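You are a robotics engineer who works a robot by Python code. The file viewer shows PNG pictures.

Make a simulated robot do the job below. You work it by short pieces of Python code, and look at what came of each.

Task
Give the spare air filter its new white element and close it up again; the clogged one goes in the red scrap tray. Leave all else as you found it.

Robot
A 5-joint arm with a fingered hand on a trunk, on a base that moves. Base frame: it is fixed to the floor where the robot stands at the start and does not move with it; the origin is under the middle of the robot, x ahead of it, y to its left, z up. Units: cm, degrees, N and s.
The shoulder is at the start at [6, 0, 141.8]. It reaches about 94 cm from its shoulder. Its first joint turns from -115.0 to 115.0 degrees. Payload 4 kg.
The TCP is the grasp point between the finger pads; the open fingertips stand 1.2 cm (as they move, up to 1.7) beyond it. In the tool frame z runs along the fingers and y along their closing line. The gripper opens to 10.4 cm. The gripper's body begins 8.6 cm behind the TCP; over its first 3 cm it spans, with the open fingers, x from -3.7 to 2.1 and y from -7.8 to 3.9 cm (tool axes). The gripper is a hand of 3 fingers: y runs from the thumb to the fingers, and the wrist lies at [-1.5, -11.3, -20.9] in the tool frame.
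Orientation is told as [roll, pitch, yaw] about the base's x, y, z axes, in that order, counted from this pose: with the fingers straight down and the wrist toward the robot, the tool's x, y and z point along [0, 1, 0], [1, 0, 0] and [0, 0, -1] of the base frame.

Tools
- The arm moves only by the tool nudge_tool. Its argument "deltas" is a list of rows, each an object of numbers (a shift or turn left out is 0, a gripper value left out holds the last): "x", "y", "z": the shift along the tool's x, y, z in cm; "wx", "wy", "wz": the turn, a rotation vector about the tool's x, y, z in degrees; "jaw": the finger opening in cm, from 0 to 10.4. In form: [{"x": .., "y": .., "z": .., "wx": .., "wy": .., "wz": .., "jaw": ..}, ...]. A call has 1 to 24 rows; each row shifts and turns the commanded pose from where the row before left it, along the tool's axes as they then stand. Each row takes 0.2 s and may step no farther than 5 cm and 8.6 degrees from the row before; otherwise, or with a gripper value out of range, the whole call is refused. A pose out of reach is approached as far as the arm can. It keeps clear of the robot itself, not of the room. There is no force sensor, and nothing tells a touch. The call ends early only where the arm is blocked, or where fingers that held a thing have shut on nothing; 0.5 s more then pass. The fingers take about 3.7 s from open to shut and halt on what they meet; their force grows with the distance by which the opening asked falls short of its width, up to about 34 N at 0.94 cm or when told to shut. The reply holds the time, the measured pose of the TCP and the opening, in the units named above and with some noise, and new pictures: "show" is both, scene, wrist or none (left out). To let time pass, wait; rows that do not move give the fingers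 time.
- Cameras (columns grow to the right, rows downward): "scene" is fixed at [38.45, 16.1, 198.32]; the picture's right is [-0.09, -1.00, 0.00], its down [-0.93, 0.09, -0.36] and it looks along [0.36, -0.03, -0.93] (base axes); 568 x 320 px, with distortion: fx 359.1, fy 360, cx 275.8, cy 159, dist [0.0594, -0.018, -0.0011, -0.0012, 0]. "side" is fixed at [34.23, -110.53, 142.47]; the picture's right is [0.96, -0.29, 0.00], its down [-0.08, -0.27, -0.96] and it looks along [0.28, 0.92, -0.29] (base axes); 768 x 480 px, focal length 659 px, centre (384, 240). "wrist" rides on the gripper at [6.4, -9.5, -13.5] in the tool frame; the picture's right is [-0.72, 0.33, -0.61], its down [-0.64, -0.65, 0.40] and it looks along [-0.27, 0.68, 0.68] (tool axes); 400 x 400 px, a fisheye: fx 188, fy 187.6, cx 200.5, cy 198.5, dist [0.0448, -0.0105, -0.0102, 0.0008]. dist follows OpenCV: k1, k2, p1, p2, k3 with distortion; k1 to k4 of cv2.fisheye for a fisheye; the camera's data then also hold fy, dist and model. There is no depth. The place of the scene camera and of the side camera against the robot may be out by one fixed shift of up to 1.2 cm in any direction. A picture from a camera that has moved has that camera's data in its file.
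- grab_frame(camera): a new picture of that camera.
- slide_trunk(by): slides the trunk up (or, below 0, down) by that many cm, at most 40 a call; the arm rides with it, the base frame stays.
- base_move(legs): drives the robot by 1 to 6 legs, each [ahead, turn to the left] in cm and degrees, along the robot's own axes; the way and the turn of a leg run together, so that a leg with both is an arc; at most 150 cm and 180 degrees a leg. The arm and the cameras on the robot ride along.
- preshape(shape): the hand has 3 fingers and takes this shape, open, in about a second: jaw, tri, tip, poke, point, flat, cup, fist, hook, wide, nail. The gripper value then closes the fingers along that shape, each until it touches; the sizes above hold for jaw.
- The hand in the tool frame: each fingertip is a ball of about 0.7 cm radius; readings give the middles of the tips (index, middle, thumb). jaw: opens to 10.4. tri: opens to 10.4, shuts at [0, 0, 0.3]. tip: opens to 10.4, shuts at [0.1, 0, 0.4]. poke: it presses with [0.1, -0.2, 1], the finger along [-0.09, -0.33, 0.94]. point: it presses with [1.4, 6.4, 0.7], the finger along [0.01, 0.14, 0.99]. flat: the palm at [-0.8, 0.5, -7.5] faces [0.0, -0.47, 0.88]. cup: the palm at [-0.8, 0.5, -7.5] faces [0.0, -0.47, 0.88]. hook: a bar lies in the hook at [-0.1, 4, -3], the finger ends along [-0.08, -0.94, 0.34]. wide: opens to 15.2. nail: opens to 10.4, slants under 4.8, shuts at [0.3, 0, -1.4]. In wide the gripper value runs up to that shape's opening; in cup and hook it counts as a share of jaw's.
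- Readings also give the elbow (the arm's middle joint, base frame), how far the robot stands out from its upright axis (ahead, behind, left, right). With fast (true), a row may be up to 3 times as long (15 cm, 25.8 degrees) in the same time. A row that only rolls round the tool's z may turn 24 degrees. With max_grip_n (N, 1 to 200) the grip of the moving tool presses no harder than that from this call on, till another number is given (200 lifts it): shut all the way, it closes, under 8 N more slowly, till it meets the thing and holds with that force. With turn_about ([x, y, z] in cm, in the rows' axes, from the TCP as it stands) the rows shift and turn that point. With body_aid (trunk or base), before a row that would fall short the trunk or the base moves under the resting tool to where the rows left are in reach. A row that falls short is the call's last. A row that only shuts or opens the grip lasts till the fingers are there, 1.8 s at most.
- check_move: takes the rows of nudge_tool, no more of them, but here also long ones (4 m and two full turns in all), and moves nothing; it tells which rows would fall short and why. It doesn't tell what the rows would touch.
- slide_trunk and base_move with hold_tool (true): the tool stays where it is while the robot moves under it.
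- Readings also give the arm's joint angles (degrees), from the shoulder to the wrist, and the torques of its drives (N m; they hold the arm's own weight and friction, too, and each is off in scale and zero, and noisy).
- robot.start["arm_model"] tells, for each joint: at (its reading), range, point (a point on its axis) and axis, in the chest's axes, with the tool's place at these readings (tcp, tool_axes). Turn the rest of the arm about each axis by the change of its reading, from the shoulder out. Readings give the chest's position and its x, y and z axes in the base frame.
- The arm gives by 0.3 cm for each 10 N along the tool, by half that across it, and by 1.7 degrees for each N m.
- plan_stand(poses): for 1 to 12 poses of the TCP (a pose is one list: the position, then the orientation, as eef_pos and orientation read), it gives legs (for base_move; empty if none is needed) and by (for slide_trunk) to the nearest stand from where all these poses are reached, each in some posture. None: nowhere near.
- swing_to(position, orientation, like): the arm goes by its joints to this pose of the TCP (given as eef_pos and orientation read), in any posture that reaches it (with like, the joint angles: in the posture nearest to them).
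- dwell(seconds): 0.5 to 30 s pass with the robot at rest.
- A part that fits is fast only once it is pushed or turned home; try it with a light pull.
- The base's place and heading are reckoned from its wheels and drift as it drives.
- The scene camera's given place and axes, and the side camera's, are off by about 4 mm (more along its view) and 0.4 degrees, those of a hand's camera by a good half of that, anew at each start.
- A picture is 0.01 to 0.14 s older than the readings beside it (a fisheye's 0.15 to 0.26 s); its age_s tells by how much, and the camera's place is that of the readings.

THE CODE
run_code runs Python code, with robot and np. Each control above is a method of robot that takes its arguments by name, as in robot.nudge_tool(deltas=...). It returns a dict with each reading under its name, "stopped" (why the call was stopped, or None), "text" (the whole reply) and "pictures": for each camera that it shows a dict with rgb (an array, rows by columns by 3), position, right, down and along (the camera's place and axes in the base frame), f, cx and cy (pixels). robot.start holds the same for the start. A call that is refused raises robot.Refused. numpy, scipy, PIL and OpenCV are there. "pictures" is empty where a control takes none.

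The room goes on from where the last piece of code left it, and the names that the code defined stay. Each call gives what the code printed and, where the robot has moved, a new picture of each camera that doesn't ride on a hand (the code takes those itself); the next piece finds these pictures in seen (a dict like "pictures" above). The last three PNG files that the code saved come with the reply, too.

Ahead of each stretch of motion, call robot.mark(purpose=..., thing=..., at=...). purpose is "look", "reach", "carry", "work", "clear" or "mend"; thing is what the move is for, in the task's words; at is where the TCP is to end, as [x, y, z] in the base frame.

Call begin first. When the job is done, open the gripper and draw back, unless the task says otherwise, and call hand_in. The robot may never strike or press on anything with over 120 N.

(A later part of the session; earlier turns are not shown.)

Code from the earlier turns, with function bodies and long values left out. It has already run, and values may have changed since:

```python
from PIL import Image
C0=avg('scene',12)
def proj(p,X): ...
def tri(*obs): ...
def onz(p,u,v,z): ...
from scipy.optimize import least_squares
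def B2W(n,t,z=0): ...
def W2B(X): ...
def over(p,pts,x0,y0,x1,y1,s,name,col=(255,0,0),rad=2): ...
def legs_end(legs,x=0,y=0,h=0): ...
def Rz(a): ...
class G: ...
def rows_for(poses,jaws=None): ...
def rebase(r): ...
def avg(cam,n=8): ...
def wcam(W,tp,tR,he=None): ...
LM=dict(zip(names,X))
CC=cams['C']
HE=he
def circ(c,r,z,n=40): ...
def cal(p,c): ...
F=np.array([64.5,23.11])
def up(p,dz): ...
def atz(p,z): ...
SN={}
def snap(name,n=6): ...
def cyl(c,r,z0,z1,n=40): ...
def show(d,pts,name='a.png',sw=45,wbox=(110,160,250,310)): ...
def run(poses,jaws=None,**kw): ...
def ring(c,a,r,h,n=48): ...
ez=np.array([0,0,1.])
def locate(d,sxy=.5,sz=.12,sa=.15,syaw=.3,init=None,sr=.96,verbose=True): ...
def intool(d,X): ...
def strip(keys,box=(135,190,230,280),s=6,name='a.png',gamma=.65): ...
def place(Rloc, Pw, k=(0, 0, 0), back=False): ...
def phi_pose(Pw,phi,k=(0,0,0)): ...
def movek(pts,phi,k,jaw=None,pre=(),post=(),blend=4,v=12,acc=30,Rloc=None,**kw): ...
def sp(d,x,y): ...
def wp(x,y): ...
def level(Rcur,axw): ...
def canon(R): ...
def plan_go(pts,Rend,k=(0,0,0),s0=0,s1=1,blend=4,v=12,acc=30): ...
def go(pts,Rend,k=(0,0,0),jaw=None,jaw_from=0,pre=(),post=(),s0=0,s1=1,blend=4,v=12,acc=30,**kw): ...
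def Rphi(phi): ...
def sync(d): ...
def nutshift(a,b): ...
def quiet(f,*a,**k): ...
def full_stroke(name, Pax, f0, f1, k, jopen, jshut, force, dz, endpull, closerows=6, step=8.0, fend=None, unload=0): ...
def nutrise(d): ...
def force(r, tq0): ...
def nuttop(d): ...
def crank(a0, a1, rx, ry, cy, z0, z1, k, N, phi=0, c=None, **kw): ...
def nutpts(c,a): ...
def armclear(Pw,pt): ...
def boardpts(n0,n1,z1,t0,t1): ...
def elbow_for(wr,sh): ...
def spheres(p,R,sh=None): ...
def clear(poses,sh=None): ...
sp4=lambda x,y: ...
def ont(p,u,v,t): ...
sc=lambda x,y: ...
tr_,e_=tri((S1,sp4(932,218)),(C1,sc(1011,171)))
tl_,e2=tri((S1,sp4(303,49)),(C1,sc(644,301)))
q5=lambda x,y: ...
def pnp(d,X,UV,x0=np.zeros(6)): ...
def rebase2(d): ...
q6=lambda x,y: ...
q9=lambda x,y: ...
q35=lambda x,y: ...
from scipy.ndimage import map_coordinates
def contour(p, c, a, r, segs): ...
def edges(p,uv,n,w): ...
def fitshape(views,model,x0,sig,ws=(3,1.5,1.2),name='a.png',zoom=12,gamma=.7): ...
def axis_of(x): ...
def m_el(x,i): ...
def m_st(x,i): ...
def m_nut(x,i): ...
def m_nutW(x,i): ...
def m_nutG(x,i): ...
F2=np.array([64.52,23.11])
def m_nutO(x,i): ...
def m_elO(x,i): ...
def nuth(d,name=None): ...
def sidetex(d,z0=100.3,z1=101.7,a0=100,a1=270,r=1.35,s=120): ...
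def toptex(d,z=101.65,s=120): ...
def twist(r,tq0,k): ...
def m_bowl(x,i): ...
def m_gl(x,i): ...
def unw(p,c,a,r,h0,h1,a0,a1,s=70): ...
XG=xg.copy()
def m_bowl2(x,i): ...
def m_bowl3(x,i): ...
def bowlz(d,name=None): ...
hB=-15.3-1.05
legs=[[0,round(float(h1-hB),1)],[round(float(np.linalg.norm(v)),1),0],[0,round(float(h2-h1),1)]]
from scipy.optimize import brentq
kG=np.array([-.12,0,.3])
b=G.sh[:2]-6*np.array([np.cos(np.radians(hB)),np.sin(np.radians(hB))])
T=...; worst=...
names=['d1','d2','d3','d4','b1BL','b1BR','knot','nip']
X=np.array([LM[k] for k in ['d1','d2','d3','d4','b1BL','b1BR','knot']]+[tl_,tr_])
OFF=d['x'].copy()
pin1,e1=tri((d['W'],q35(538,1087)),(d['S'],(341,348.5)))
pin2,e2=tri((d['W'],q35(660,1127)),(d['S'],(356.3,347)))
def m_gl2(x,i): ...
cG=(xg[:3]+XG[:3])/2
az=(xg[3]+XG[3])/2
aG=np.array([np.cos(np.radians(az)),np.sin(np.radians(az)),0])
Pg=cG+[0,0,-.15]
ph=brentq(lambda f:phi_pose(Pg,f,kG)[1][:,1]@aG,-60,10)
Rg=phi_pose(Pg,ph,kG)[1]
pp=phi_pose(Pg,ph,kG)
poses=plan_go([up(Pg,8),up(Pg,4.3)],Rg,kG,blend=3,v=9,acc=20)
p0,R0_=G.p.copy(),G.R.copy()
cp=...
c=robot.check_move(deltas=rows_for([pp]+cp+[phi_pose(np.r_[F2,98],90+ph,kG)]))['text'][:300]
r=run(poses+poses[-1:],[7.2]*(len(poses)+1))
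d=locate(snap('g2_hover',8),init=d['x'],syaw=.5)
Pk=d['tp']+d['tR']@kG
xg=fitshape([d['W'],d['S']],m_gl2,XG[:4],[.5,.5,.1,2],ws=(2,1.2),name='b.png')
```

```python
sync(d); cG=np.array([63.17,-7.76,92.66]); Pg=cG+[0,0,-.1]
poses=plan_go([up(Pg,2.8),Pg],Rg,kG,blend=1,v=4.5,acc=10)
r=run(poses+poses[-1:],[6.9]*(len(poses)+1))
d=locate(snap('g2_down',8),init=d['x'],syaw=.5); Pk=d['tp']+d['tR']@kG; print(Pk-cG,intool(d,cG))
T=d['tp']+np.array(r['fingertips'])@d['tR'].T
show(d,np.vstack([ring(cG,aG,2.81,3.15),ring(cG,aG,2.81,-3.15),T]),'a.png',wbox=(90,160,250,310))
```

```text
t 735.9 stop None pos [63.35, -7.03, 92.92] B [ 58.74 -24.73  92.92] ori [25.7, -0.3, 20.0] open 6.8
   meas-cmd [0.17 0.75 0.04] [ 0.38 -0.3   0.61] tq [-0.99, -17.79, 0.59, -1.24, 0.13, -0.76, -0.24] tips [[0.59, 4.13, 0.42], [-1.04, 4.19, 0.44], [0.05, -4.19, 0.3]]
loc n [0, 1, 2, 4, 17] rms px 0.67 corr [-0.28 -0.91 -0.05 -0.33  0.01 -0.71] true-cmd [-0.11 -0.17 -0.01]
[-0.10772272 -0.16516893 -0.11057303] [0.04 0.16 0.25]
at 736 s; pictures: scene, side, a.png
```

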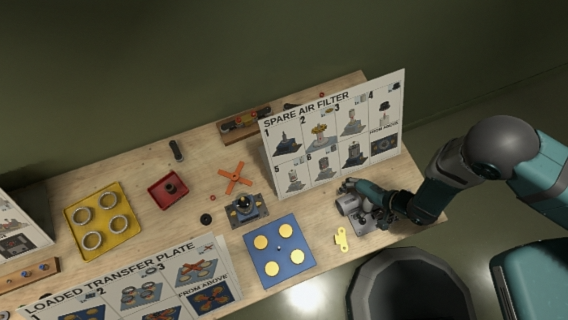

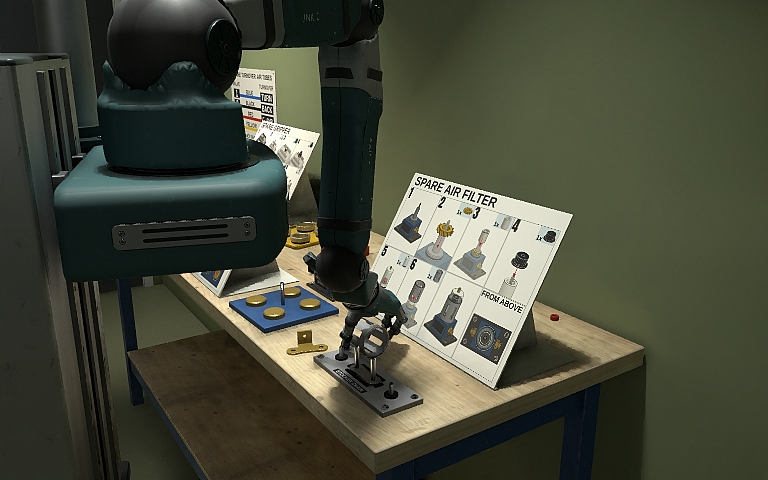

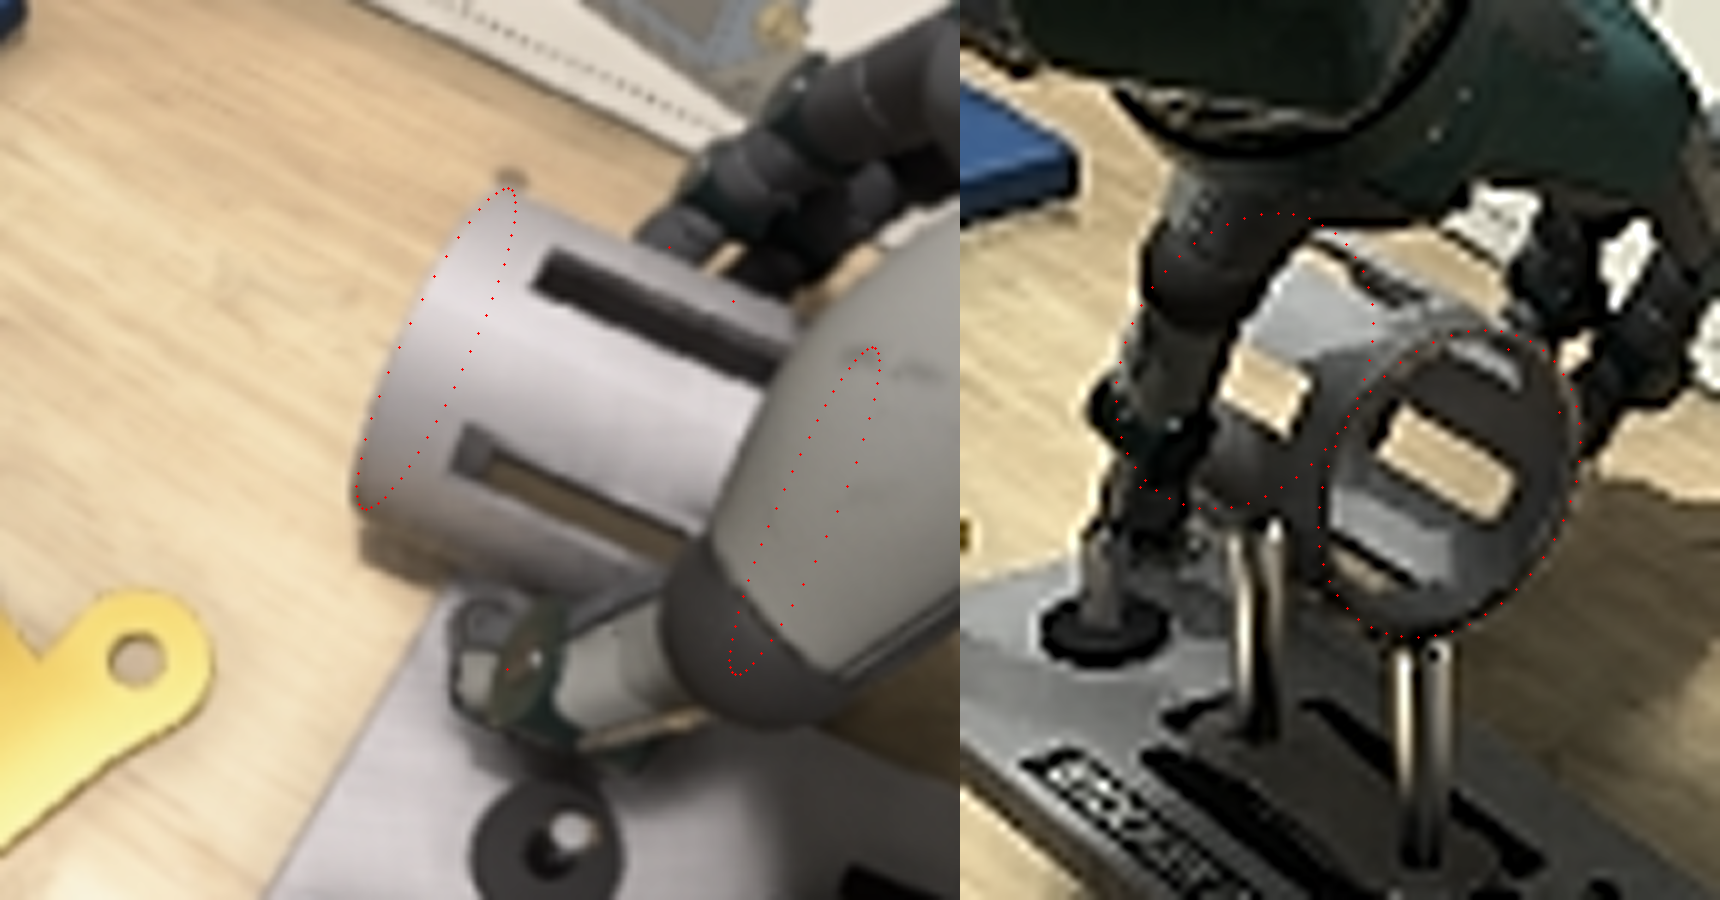

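```python
sync(d); Pg=G.p+G.R@kG+.08*G.R[:,1]
r=run([place(Rg,Pg,kG)]*10,[4.6]*10,max_grip_n=6); tq0=np.array(r['joint torques'])
d=snap('g2_grip',4); assert 4.9<r['opening']<5.9
robot.mark(purpose='carry',thing='guard of the spare air filter',at=[F[0],F[1],98.3])
r=run([place(Rg,up(Pg,z),kG) for z in (.1,.4,.9,1.4,1.8,2,2)])
d=locate(snap('g2_lift',6),init=SN['g2_down']['x'],syaw=.5)
strip(['g2_down','g2_grip','g2_lift'],box=(135,175,235,285),s=5,gamma=1)
```

```text
t 737.9 stop None pos [63.4, -6.98, 92.87] B [ 58.81 -24.7   92.87] ori [25.7, -0.3, 20.0] open 5.17
   meas-cmd [ 0.26  0.94 -0.  ] [ 0.38 -0.3   0.7 ] tq [-0.54, -18.4, 0.48, -1.33, 0.11, -0.97, -0.26] tips [[0.54, 3.4, 0.35], [-1.15, 3.38, 0.4], [0.01, -3.35, 0.26]]
t 739.6 stop None pos [63.25, -6.82, 95.0] B [ 58.71 -24.5   95.  ] ori [25.7, -0.2, 20.0] open 5.17
   meas-cmd [0.11 1.1  0.13] [ 0.38 -0.2   0.7 ] tq [-0.84, -18.78, 0.44, -1.1, 0.14, -0.88, -0.16] tips [[0.54, 3.4, 0.35], [-1.15, 3.38, 0.4], [0.01, -3.35, 0.26]]
loc n [0, 1, 2, 4, 12, 13] rms px 0.37 corr [-0.04 -0.46 -0.21 -0.51 -0.12 -0.64] true-cmd [ 0.07  0.64 -0.09]
at 740 s; pictures: scene, side, a.png
```

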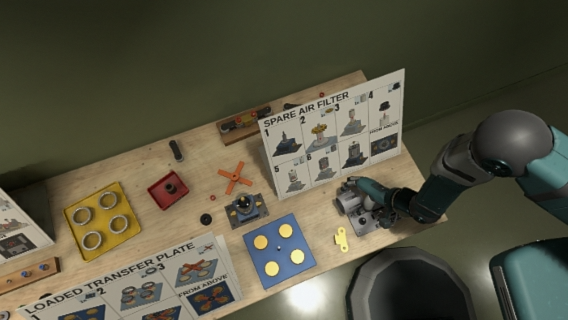

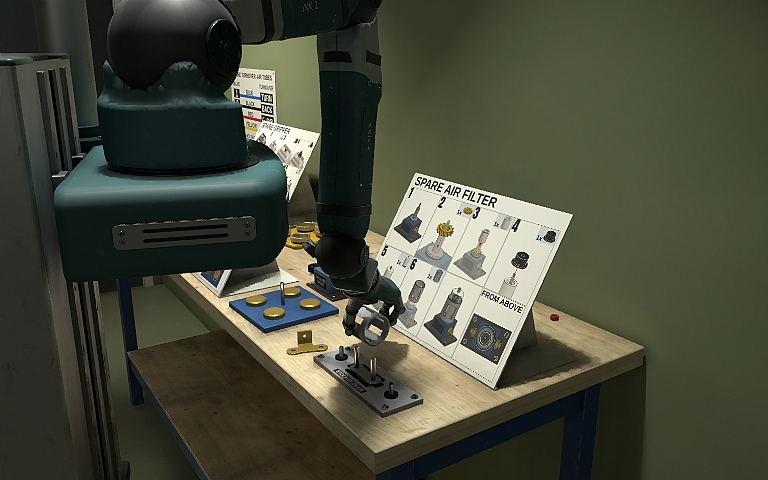

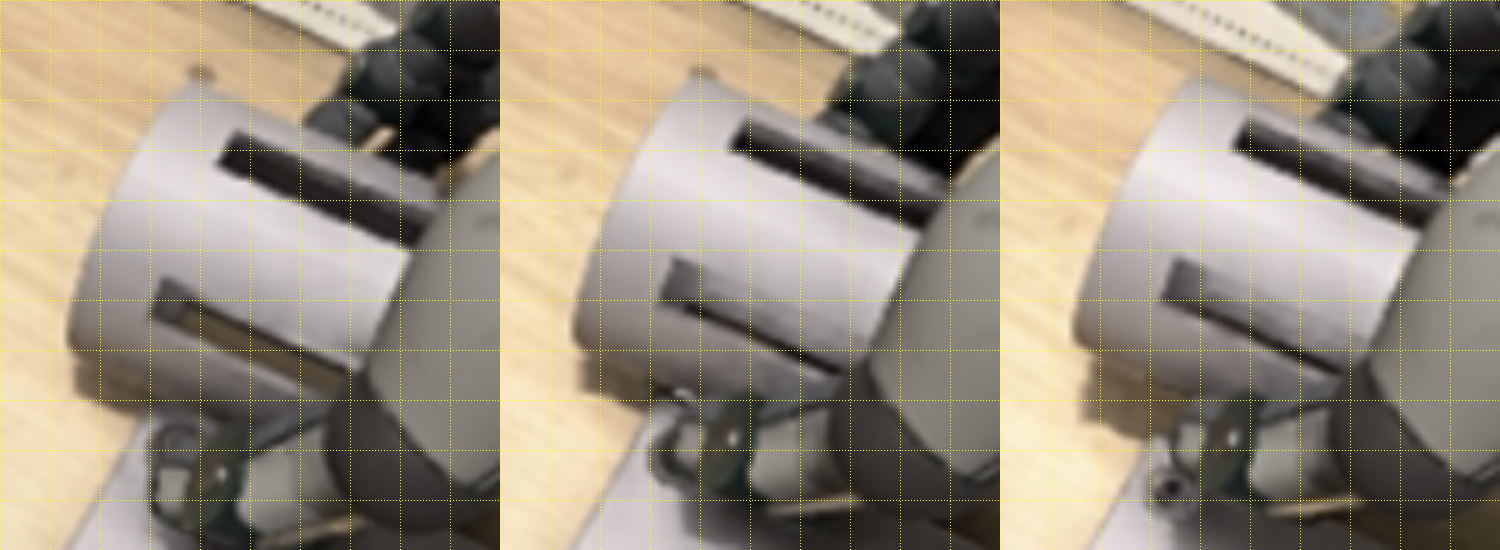

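```python
Rv=phi_pose(np.r_[F2,108],90+ph,kG)[1]
cp=plan_go([atz(Pg,102),B2W(63.5,-6.5,109),np.r_[F2,108.7]],Rv,kG,s0=.08,s1=.85,blend=[5,5],v=10,acc=16); print(len(cp),clear(cp))
print(np.array([np.r_[W2B(p+R@kG),W2B(p+R@np.array([7.2,-10.5,-14.8]))] for p,R in cp])[::2].round(1))
c=robot.check_move(deltas=rows_for(cp))['text'][:100]; assert 'every row is in reach' in c,c
r=run(cp+cp[-1:])
d=locate(snap('g2_over',10),syaw=.5,sa=.3); Pk=d['tp']+d['tR']@kG; print(Pk)
strip(['g2_lift','g2_over'],box=(135,175,235,285),s=5,gamma=1,name='b.png')
show(d,np.vstack([cyl(Pk,2.81,Pk[2]-3.15,Pk[2]+3.15),circ(F2,.45,104.5,10),circ(F2,2.47,95)]),'a.png',wbox=(80,160,240,310))
Image.fromarray(d['W']['rgb']).resize((1000,1000),Image.BICUBIC).save('c.png')
```

```text
23 [(('b2', 'kn'), (5.6, 22)), (('b1', 'fi'), (6.6, 0)), (('b2', 'fi'), (7.9, 22)), (('b1', 'kn'), (8.4, 0))]
[[ 58.3 -25.5  94.8  47.8 -25.9 111.6]
 [ 58.3 -25.5  97.3  47.1 -25.8 113.6]
 [ 58.6 -24.5 101.   45.7 -25.3 116. ]
 [ 59.4 -21.6 103.4  44.6 -23.8 116.4]
 [ 60.3 -18.1 104.7  44.1 -22.4 115.2]
 [ 61.3 -14.6 106.   44.3 -21.3 113.7]
 [ 62.2 -11.  107.3  45.4 -20.1 112.3]
 [ 63.4  -7.5 108.4  47.2 -18.5 111.1]
 [ 64.8  -3.9 108.8  49.5 -16.5 109.9]
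 [ 66.4  -0.4 108.8  52.  -14.  108.8]
 [ 67.9   2.7 108.7  53.8 -11.2 108.6]
 [ 68.4   3.8 108.7  54.4 -10.1 108.5]]
Traceback (most recent call last):
  File "code134", line 6, in <module>
    r=run(cp+cp[-1:])
  File "code19", line 4, in run
    rows=rows_for(poses,jaws); r=robot.nudge_tool(deltas=rows,**kw)
                                 ~~~~~~~~~~~~~~~~^^^^^^^^^^^^^^^^^^
Refused: row 7 steps farther than a row can; nothing moved
at 740 s; pictures: scene, side
```

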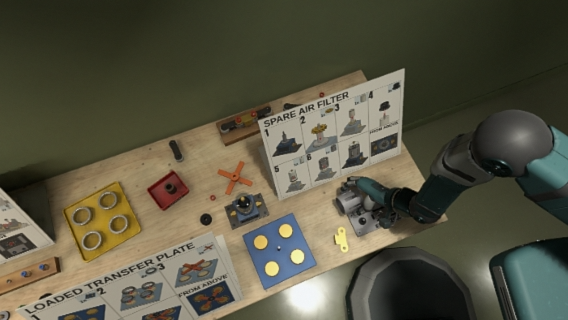

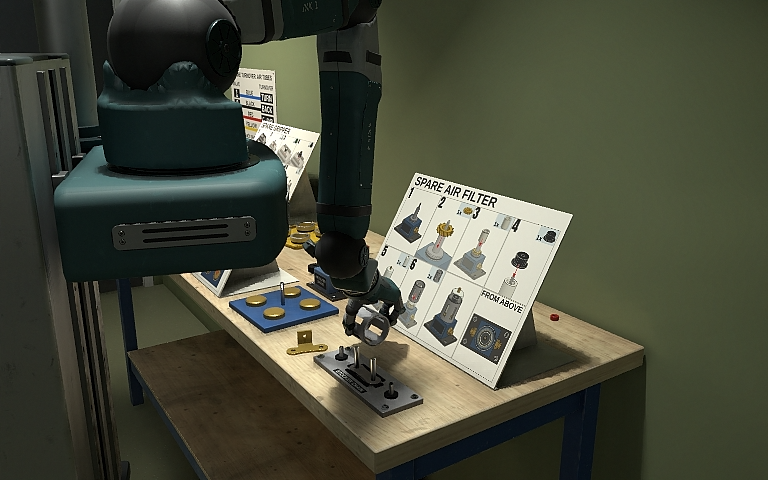

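```python
cp=plan_go([atz(Pg,102),B2W(63.5,-6.5,109),np.r_[F2,108.7]],Rv,kG,s0=0,s1=1,blend=[5,5],v=10,acc=16)
rows=rows_for(cp); print(len(cp),max(np.linalg.norm([w['wx'],w['wy'],w['wz']]) for w in rows),clear(cp))
gT=Rg.T@aG
print([round(float(min(ring(p+R@kG,R@gT,2.81,3.15)[:,2])),1) for p,R in cp[-7:]],[round(float(np.linalg.norm((p+R@kG)[:2]-F2)),1) for p,R in cp[-7:]])
r=run(cp+cp[-1:])
d=locate(snap('g2_over',10),syaw=.5,sa=.3); Pk=d['tp']+d['tR']@kG; print(Pk)
strip(['g2_lift','g2_over'],box=(135,175,235,285),s=5,gamma=1,name='b.png')
show(d,np.vstack([cyl(Pk,2.81,Pk[2]-3.15,Pk[2]+3.15),circ(F2,.45,104.5,10),circ(F2,2.47,95)]),'a.png',wbox=(80,160,240,310))
Image.fromarray(d['W']['rgb']).resize((1000,1000),Image.BICUBIC).save('c.png')
```

```text
23 7.276801449029252 [(('b2', 'kn'), (5.6, 22)), (('b1', 'fi'), (6.6, 0)), (('b2', 'fi'), (7.9, 22)), (('b1', 'kn'), (8.5, 0))]
[104.9, 105.1, 105.1, 105.2, 105.3, 105.4, 105.5] [8.5, 6.6, 4.7, 2.7, 1.2, 0.3, 0.0]
t 744.6 stop None pos [64.09, 24.11, 109.02] B [ 68.3    4.91 109.02] ori [-64.9, -0.2, 120.0] open 5.17
   meas-cmd [-0.15  1.16  0.3 ] [-0.22 -0.2   0.68] tq [-0.64, -23.77, 0.5, -6.34, 0.12, -1.32, -0.27] tips [[0.54, 3.4, 0.35], [-1.13, 3.21, 0.32], [0.19, -3.28, 0.31]]
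loc n [0, 2, 4, 12] rms px 0.31 corr [ 0.25 -0.89 -0.41 -0.03 -0.2  -0.9 ] true-cmd [ 0.1   0.27 -0.11]
[ 64.61765772  23.37609207 108.59028461]
at 745 s; pictures: scene, side, b.png, a.png, c.png
```

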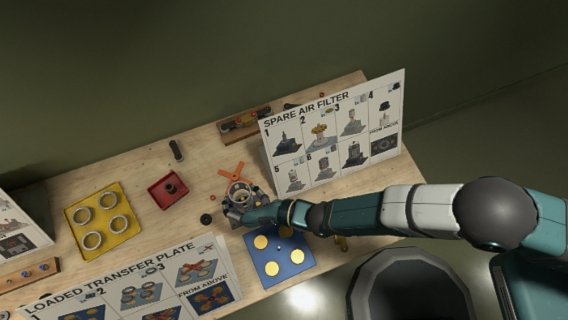

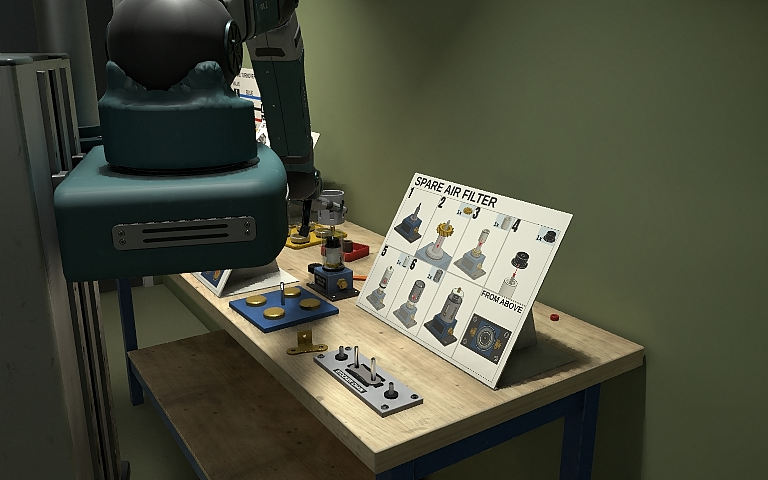

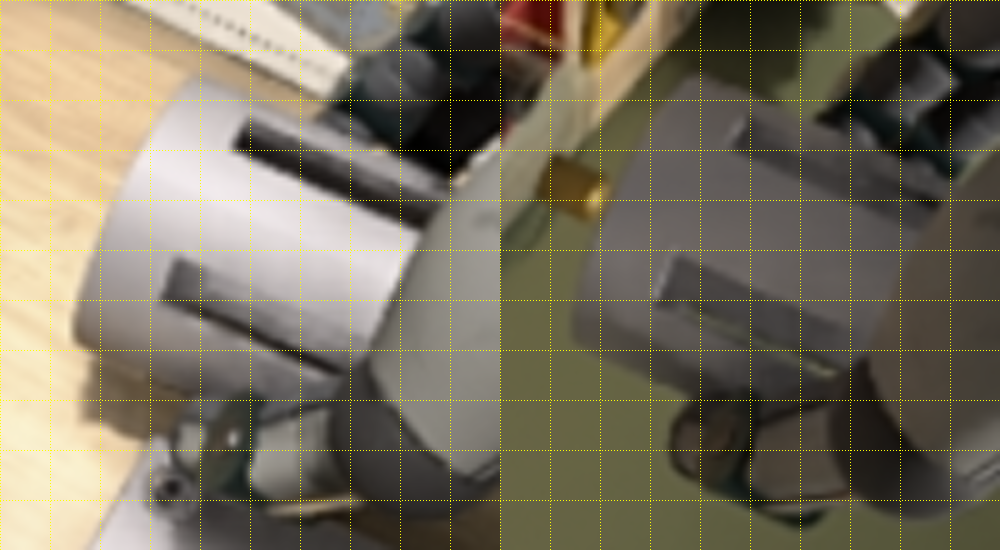

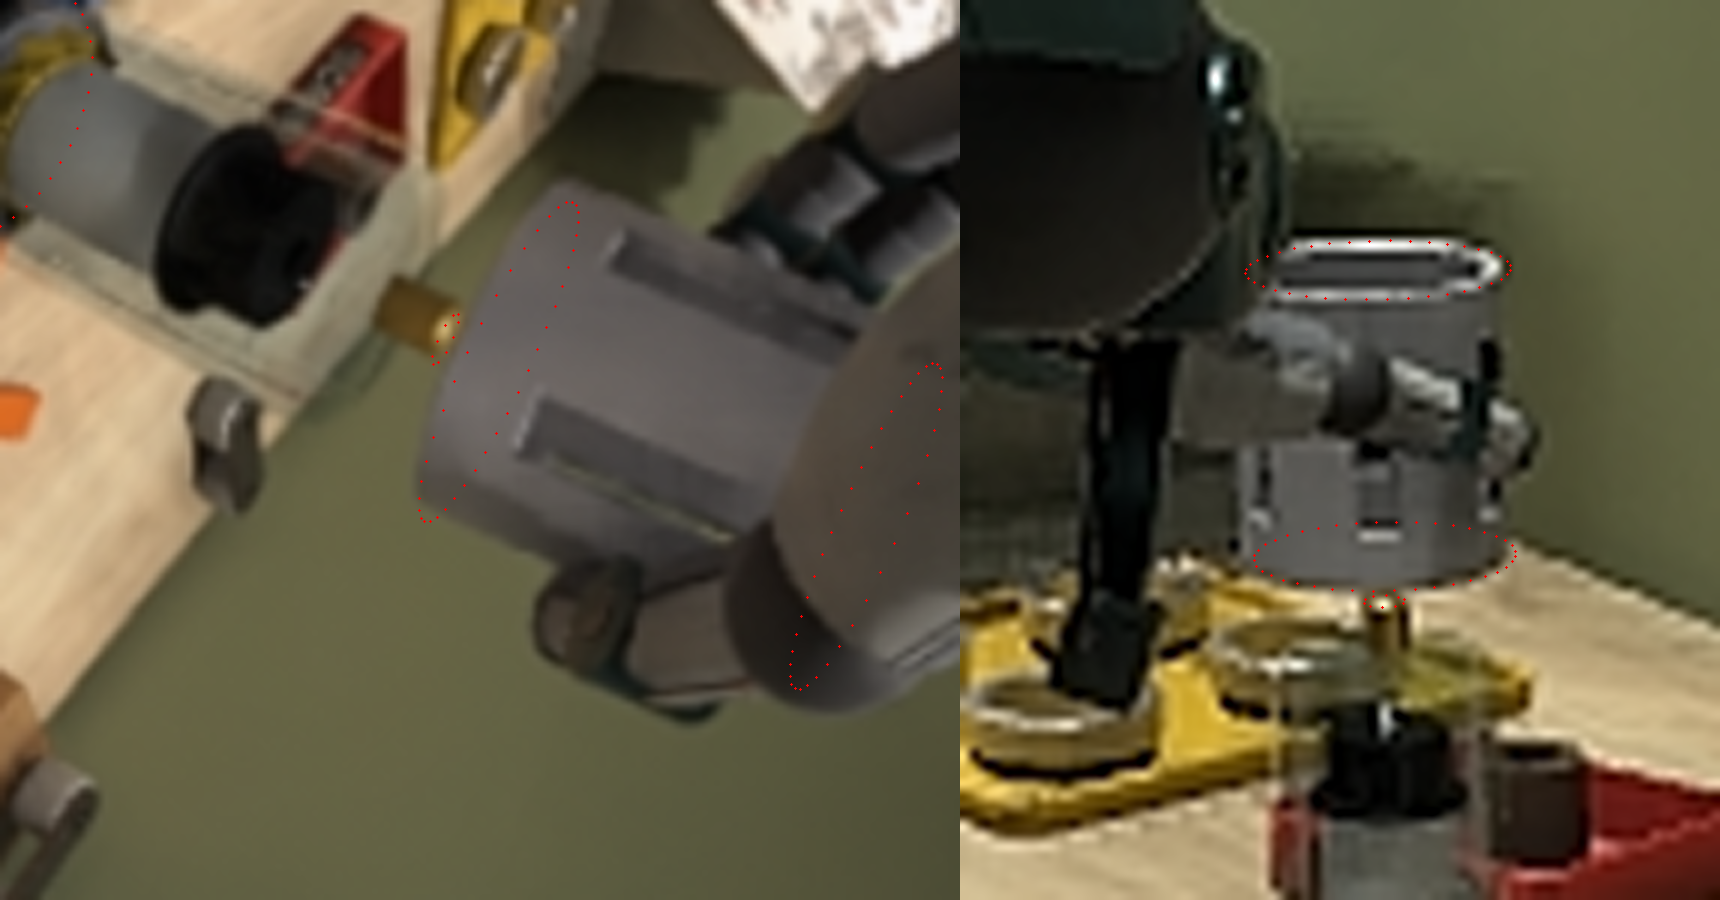

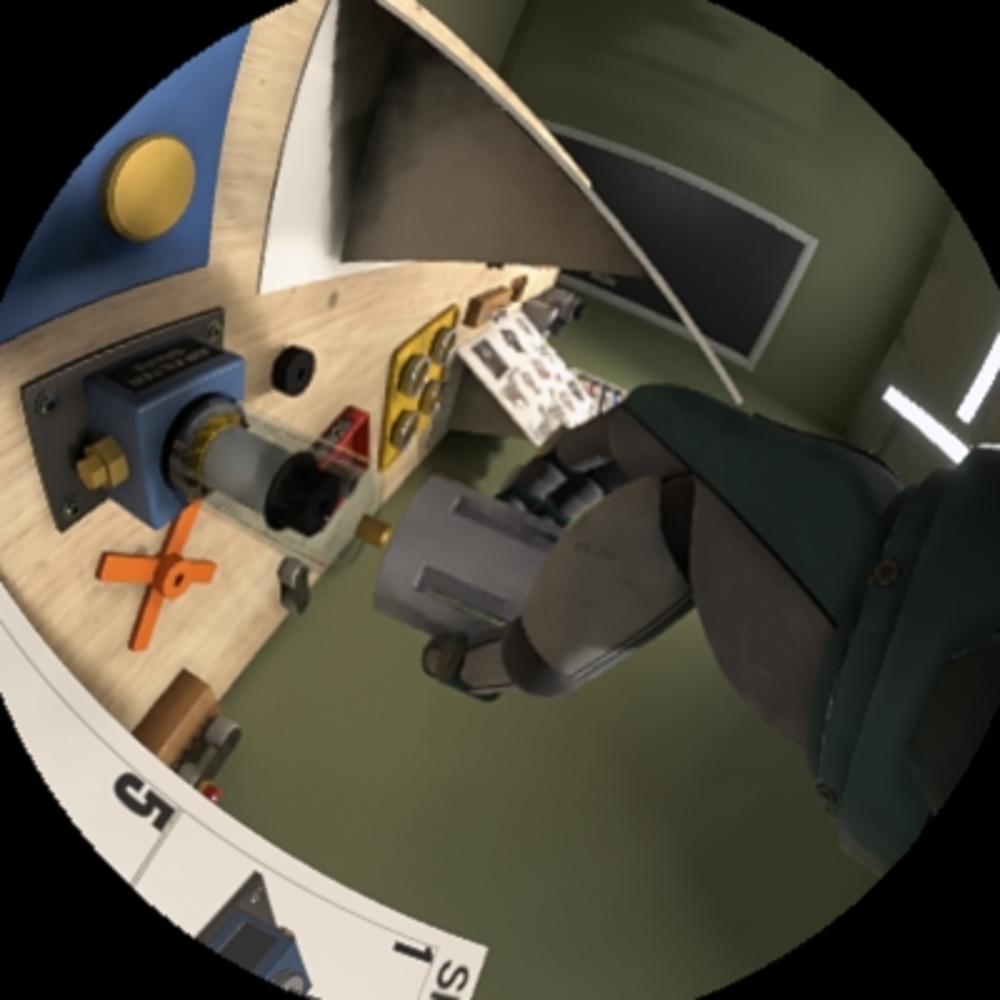

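```python
d['C']=cal(avg('scene',20),CC)
def m_gu(x,i):
    c=x[:3]; a=axis_of(x[3:5]); R_=x[5]; L=6.25
    return (c,a,R_,[[('C',0,R_,-85,85,22),('L',.1,1.2,4),('R',.1,2.2,6)],[('C',0,R_,-80,80,12),('C',L,R_,95,230,12),('L',.1,2.2,5),('R',.1,1.5,4),('R',4.8,6,3)],[('C',L,R_,100,260,12),('C',L,2.55,-180,165,22)]][i])
xg=fitshape([d['W'],d['S'],d['C']],m_gu,np.r_[Pk+[-.2,0,-3.15],0,0,2.83],[.6,.6,.4,3,3,.05],ws=(2.5,1.2,1.0),name='a.png'); print('all',xg.round(2))
xw=fitshape([d['W']],m_gu,np.r_[xg[:5],2.83],[.6,.6,.4,3,3,.01],ws=(1.5,1.0),name=None); print('wrist',xw.round(2))
def m_f(x,i):
    c=np.r_[x[:2],x[2]]
    return (c,ez,.47,[('L',8.5,9.3,4),('R',8.5,9.3,4),('C',0,2.49,-80,80,14),('C',5.1,1.72,-80,80,14)])
xf=fitshape([d['W']],m_f,np.r_[F2,94.95],[.6,.6,.4],ws=(2,1.2),name='b.png'); print('filter in wrist',xf.round(2))
print('from the pick',(d['tp']+d['tR']@np.array([.04,.05,.25])).round(2),(d['tR']@gT).round(3))
Image.fromarray(np.hstack([over(d['C'],np.vstack([circ(F2,2.7,xg[2]+6.25),circ(F2,.01,104.5,1)]),220,175,262,220,18,None,rad=2),over(SN['g2_top']['C'],np.vstack([circ(F2,2.47,95.2),circ(F2,.01,104.5,1),circ(F2,1.72,100.2)]),224,180,266,225,18,None,rad=2)])).save('c.png')
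```

```text
all [ 64.34  23.42 105.48  -3.91  -2.13   2.85]
wrist [ 64.26  23.27 105.47  -3.07  -1.43   2.83]
filter in wrist [64.51 23.35 94.76]
from the pick [ 64.49  23.37 108.47] [ 0.005  0.004 -1.   ]
at 745 s; pictures: b.png, c.png
```

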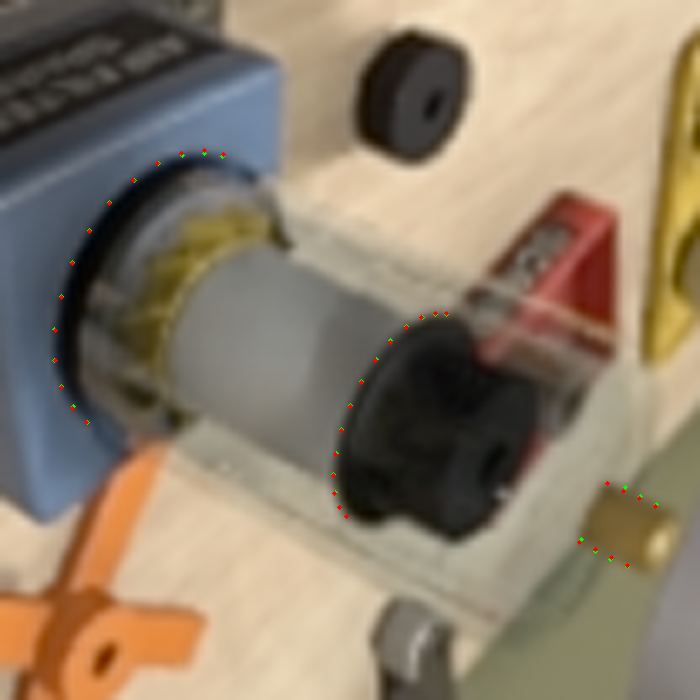

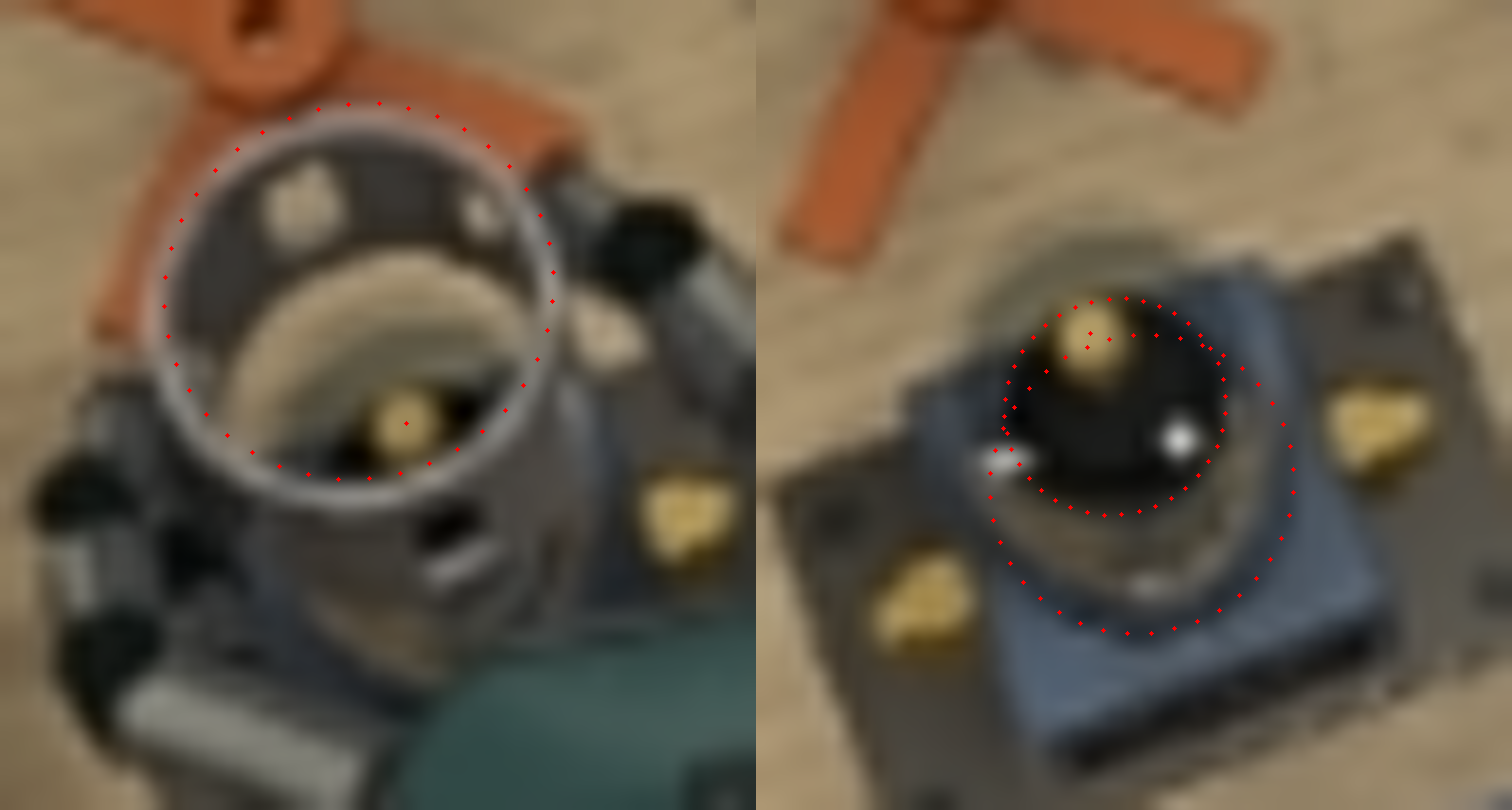

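```python
def ridge(p,c,a,r,h,a0=-180,a1=170,n=36,w=1.2):
    uv,nn=contour(p,c,a,r,[('C',h,r,a0,a1,n)]); s=np.arange(-w,w+.01,.1); P=uv[:,None]+nn[:,None]*s[None,:,None]
    I=map_coordinates(p['f32'][...,2],[P[...,1],P[...,0]],order=3); k=I.argmax(1); return uv+nn*s[k][:,None],(k>0)&(k<len(s)-1)
def toprim(d,c0,z):
    c=np.r_[c0[:2],z]
    for it in range(3):
        e,ok=ridge(d['C'],c,ez,2.7,0); X=np.array([onz(d['C'],*q,z) for q in e[ok]])
        so=least_squares(lambda x:(np.linalg.norm(X[:,:2]-x[:2],axis=1)-x[2])/.05,np.r_[c[:2],2.7],loss='cauchy'); c[:2]=so.x[:2]
    return so.x.round(2)
print('top rim now',toprim(d,[64.3,23.15],111.72))
print('at start',toprim(dict(C=cal(C0,CC)),F2,101.1))
# wrist pose refined on the filter itself
G2=dict(d); G2['tp']=d['tp']+np.r_[F2,94.95]-xf; G2['W']=wcam(d['Wraw'],G2['tp'],d['tR'],HE)
def m_gu(x,i):
    c=x[:3]; a=axis_of(x[3:5]); R_=x[5]; L=6.25
    return (c,a,R_,[[('C',0,R_,-85,85,22),('L',.1,1.2,4),('R',.1,2.2,6)],[('C',0,R_,-80,80,12),('C',L,R_,95,230,12),('L',.1,2.2,5),('R',.1,1.5,4),('R',4.8,6,3)],[('C',0,2.57,100,260,14)]][i])
xg=fitshape([G2['W'],d['S'],d['C']],m_gu,np.r_[64.3,23.12,105.55,0,0,2.83],[.6,.6,.4,1.5,1.5,.05],ws=(1.5,1.0),name='a.png'); print('all',xg.round(2),(xg[:3]+6.25*axis_of(xg[3:5])).round(2))
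Image.open('a.png').resize((1800,600)).save('a.png')
```

```text
top rim now [64.29 23.2   2.71]
at start [64.48 23.08  2.71]
all [ 64.3   23.16 105.54  -0.89  -2.11   2.84] [ 64.21  22.93 111.79]
at 745 s; pictures: a.png
```

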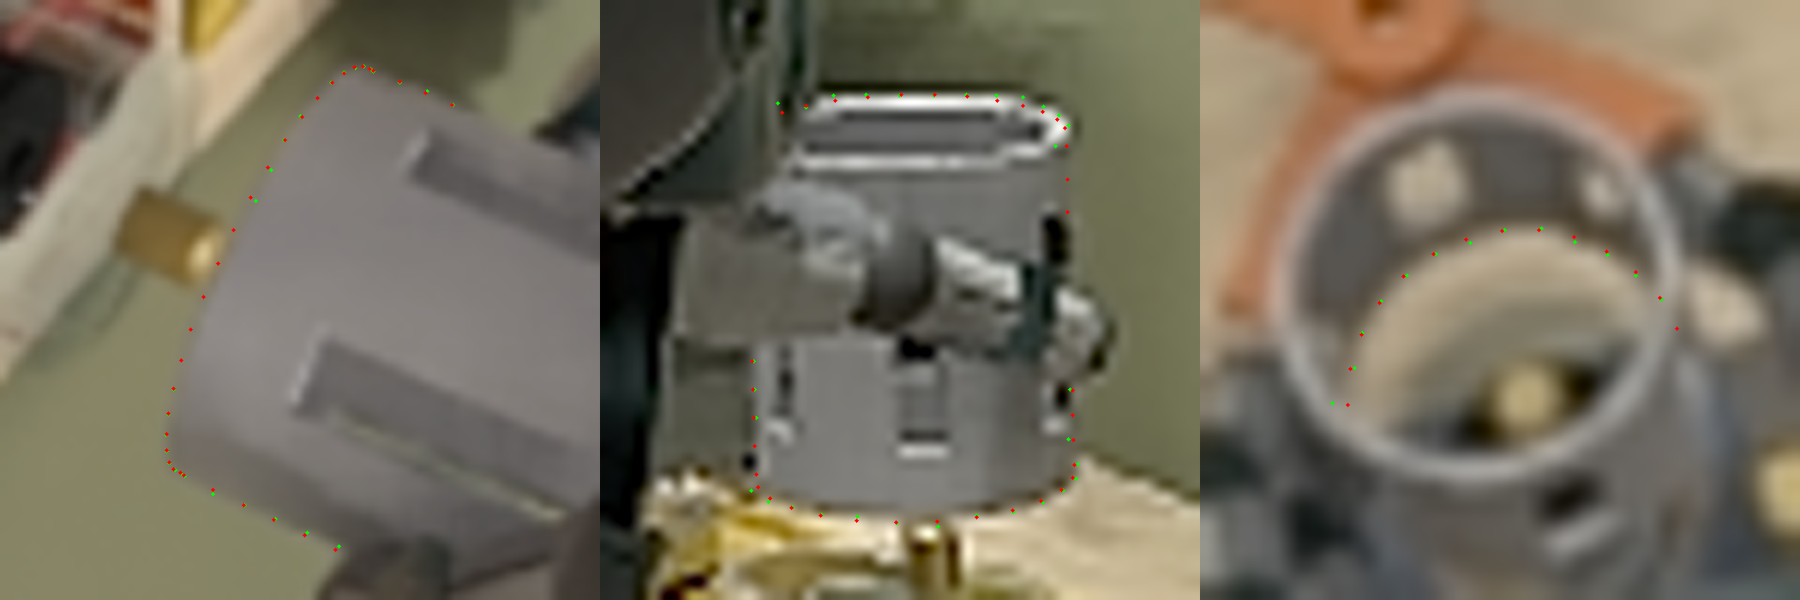

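```python
G.p=G2['tp'].copy(); G.R=d['tR'].copy(); kGb=G.R.T@(np.array([64.30,23.16,105.54])-G.p); RGv=G.R.copy(); F3=np.array([64.5,23.1])
OFF=np.r_[G.p-np.array(d['r']['eef_pos']),0,0,-.8]
poses=plan_go([np.r_[F3,104.7],np.r_[F3,103.3]],RGv,kGb,blend=.5,v=3,acc=8)
r=run(poses+poses[-1:]); tq0=np.array(r['joint torques'])
def gcheck(name,z):
    d=locate(snap(name,8),syaw=.5,sa=.3,verbose=False)
    xs=fitshape([d['S']],lambda x,i:(x[:3],ez,2.84,[('C',6.25,2.84,95,230,12),('R',4.8,6,3),('R',.1,1.5,4),('L',.1,2.2,5)]),np.r_[F3,z],[.5,.01,.5],ws=(2,1.0),name=None)
    print(name,'side',xs.round(2),'top rim',toprim(d,F3,xs[2]+6.2),'force',force(d['r'],tq0)); return d,xs
d,xs=gcheck('g2_low',103.3)
show(d,np.vstack([cyl(F3,2.83,xs[2],xs[2]+6.25),circ(F3,2.47,95)]),'a.png',wbox=(80,160,240,310))
```

```text
t 746.1 stop None pos [64.32, 24.08, 106.6] B [ 68.51   4.82 106.6 ] ori [-64.9, 0.0, 119.8] open 5.17
   meas-cmd [-0.23  1.16  0.05] [0.16 0.08 0.64] tq [-0.66, -23.92, 0.13, -6.11, 0.14, -1.25, -0.24] tips [[0.54, 3.4, 0.35], [-1.13, 3.21, 0.32], [0.19, -3.28, 0.31]]
g2_low side [ 64.52  23.1  103.3 ] top rim [64.43 23.13  2.71] force [0. 0. 0.]
at 746 s; pictures: scene, side, a.png
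```

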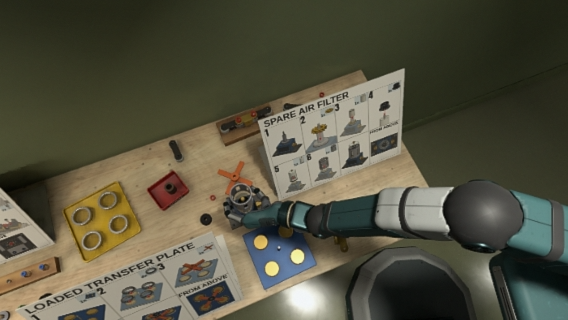

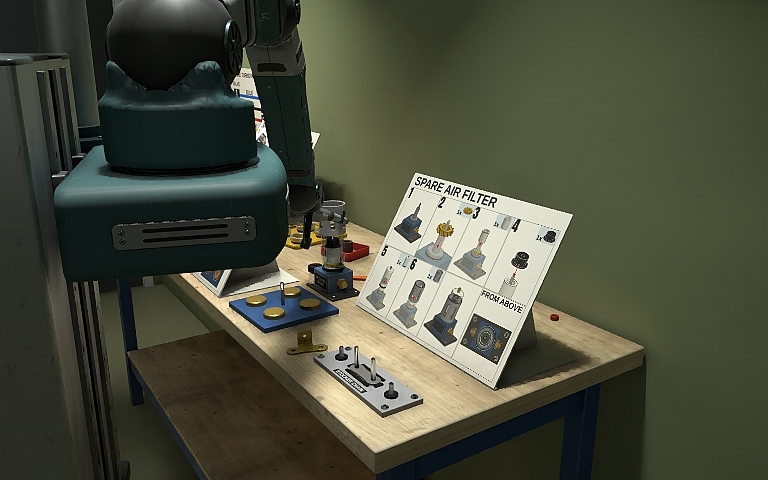

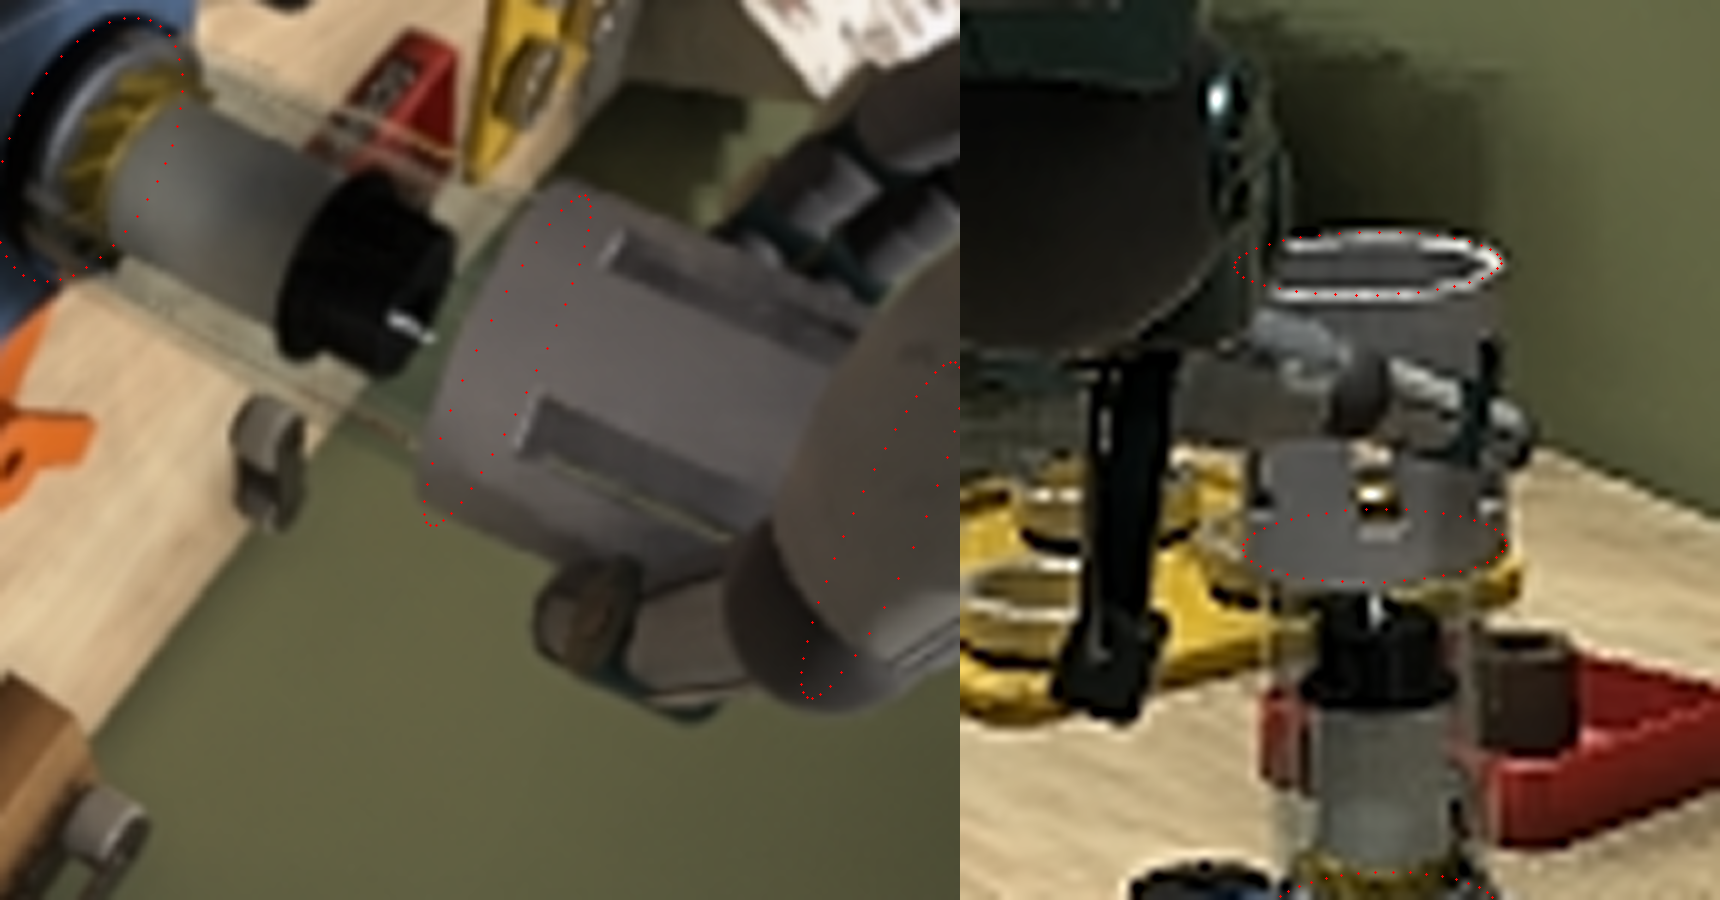

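```python
robot.mark(purpose='work',thing='guard of the spare air filter',at=[F[0],F[1],98.2])
r=run([place(RGv,np.r_[F3,z],kGb) for z in (103.2,102.9,102.5,102.1,101.85,101.8)])
d,xs=gcheck('g2_in1',101.8); f=force(r,tq0)
if f[2]<4 and abs(xs[2]-101.8)<.3:
    poses=plan_go([np.r_[F3,95.35]],RGv,kGb,v=3.5,acc=8); r=run(poses+poses[-1:])
    d,xs=gcheck('g2_in2',95.35)
show(d,np.vstack([cyl(F3,2.83,xs[2],xs[2]+6.25)]),'a.png',wbox=(80,160,240,310))
```

```text
t 747.5 stop None pos [64.21, 23.92, 104.96] B [ 68.36   4.7  104.96] ori [-64.9, 0.0, 119.8] open 5.17
   meas-cmd [-0.34  1.   -0.09] [0.16 0.08 0.64] tq [-0.57, -23.89, 0.49, -6.19, 0.12, -1.27, -0.25] tips [[0.54, 3.4, 0.35], [-1.13, 3.21, 0.32], [0.19, -3.28, 0.31]]
g2_in1 side [ 64.58  23.1  101.77] top rim [64.43 23.02  2.72] force [ 0.1 -0.3  0.1]
t 750.3 stop None pos [64.19, 23.95, 98.79] B [68.35  4.73 98.79] ori [-64.8, -0.2, 119.9] open 5.17
   meas-cmd [-0.36  1.03  0.19] [ 0.26 -0.12  0.74] tq [-1.57, -22.79, 0.28, -6.2, 0.15, -1.12, -0.17] tips [[0.54, 3.4, 0.35], [-1.13, 3.21, 0.32], [0.19, -3.28, 0.31]]
g2_in2 side [64.47 23.1  95.05] top rim [64.5  23.12  2.73] force [-1.2 -1.2  1.5]
at 750 s; pictures: scene, side, a.png
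```

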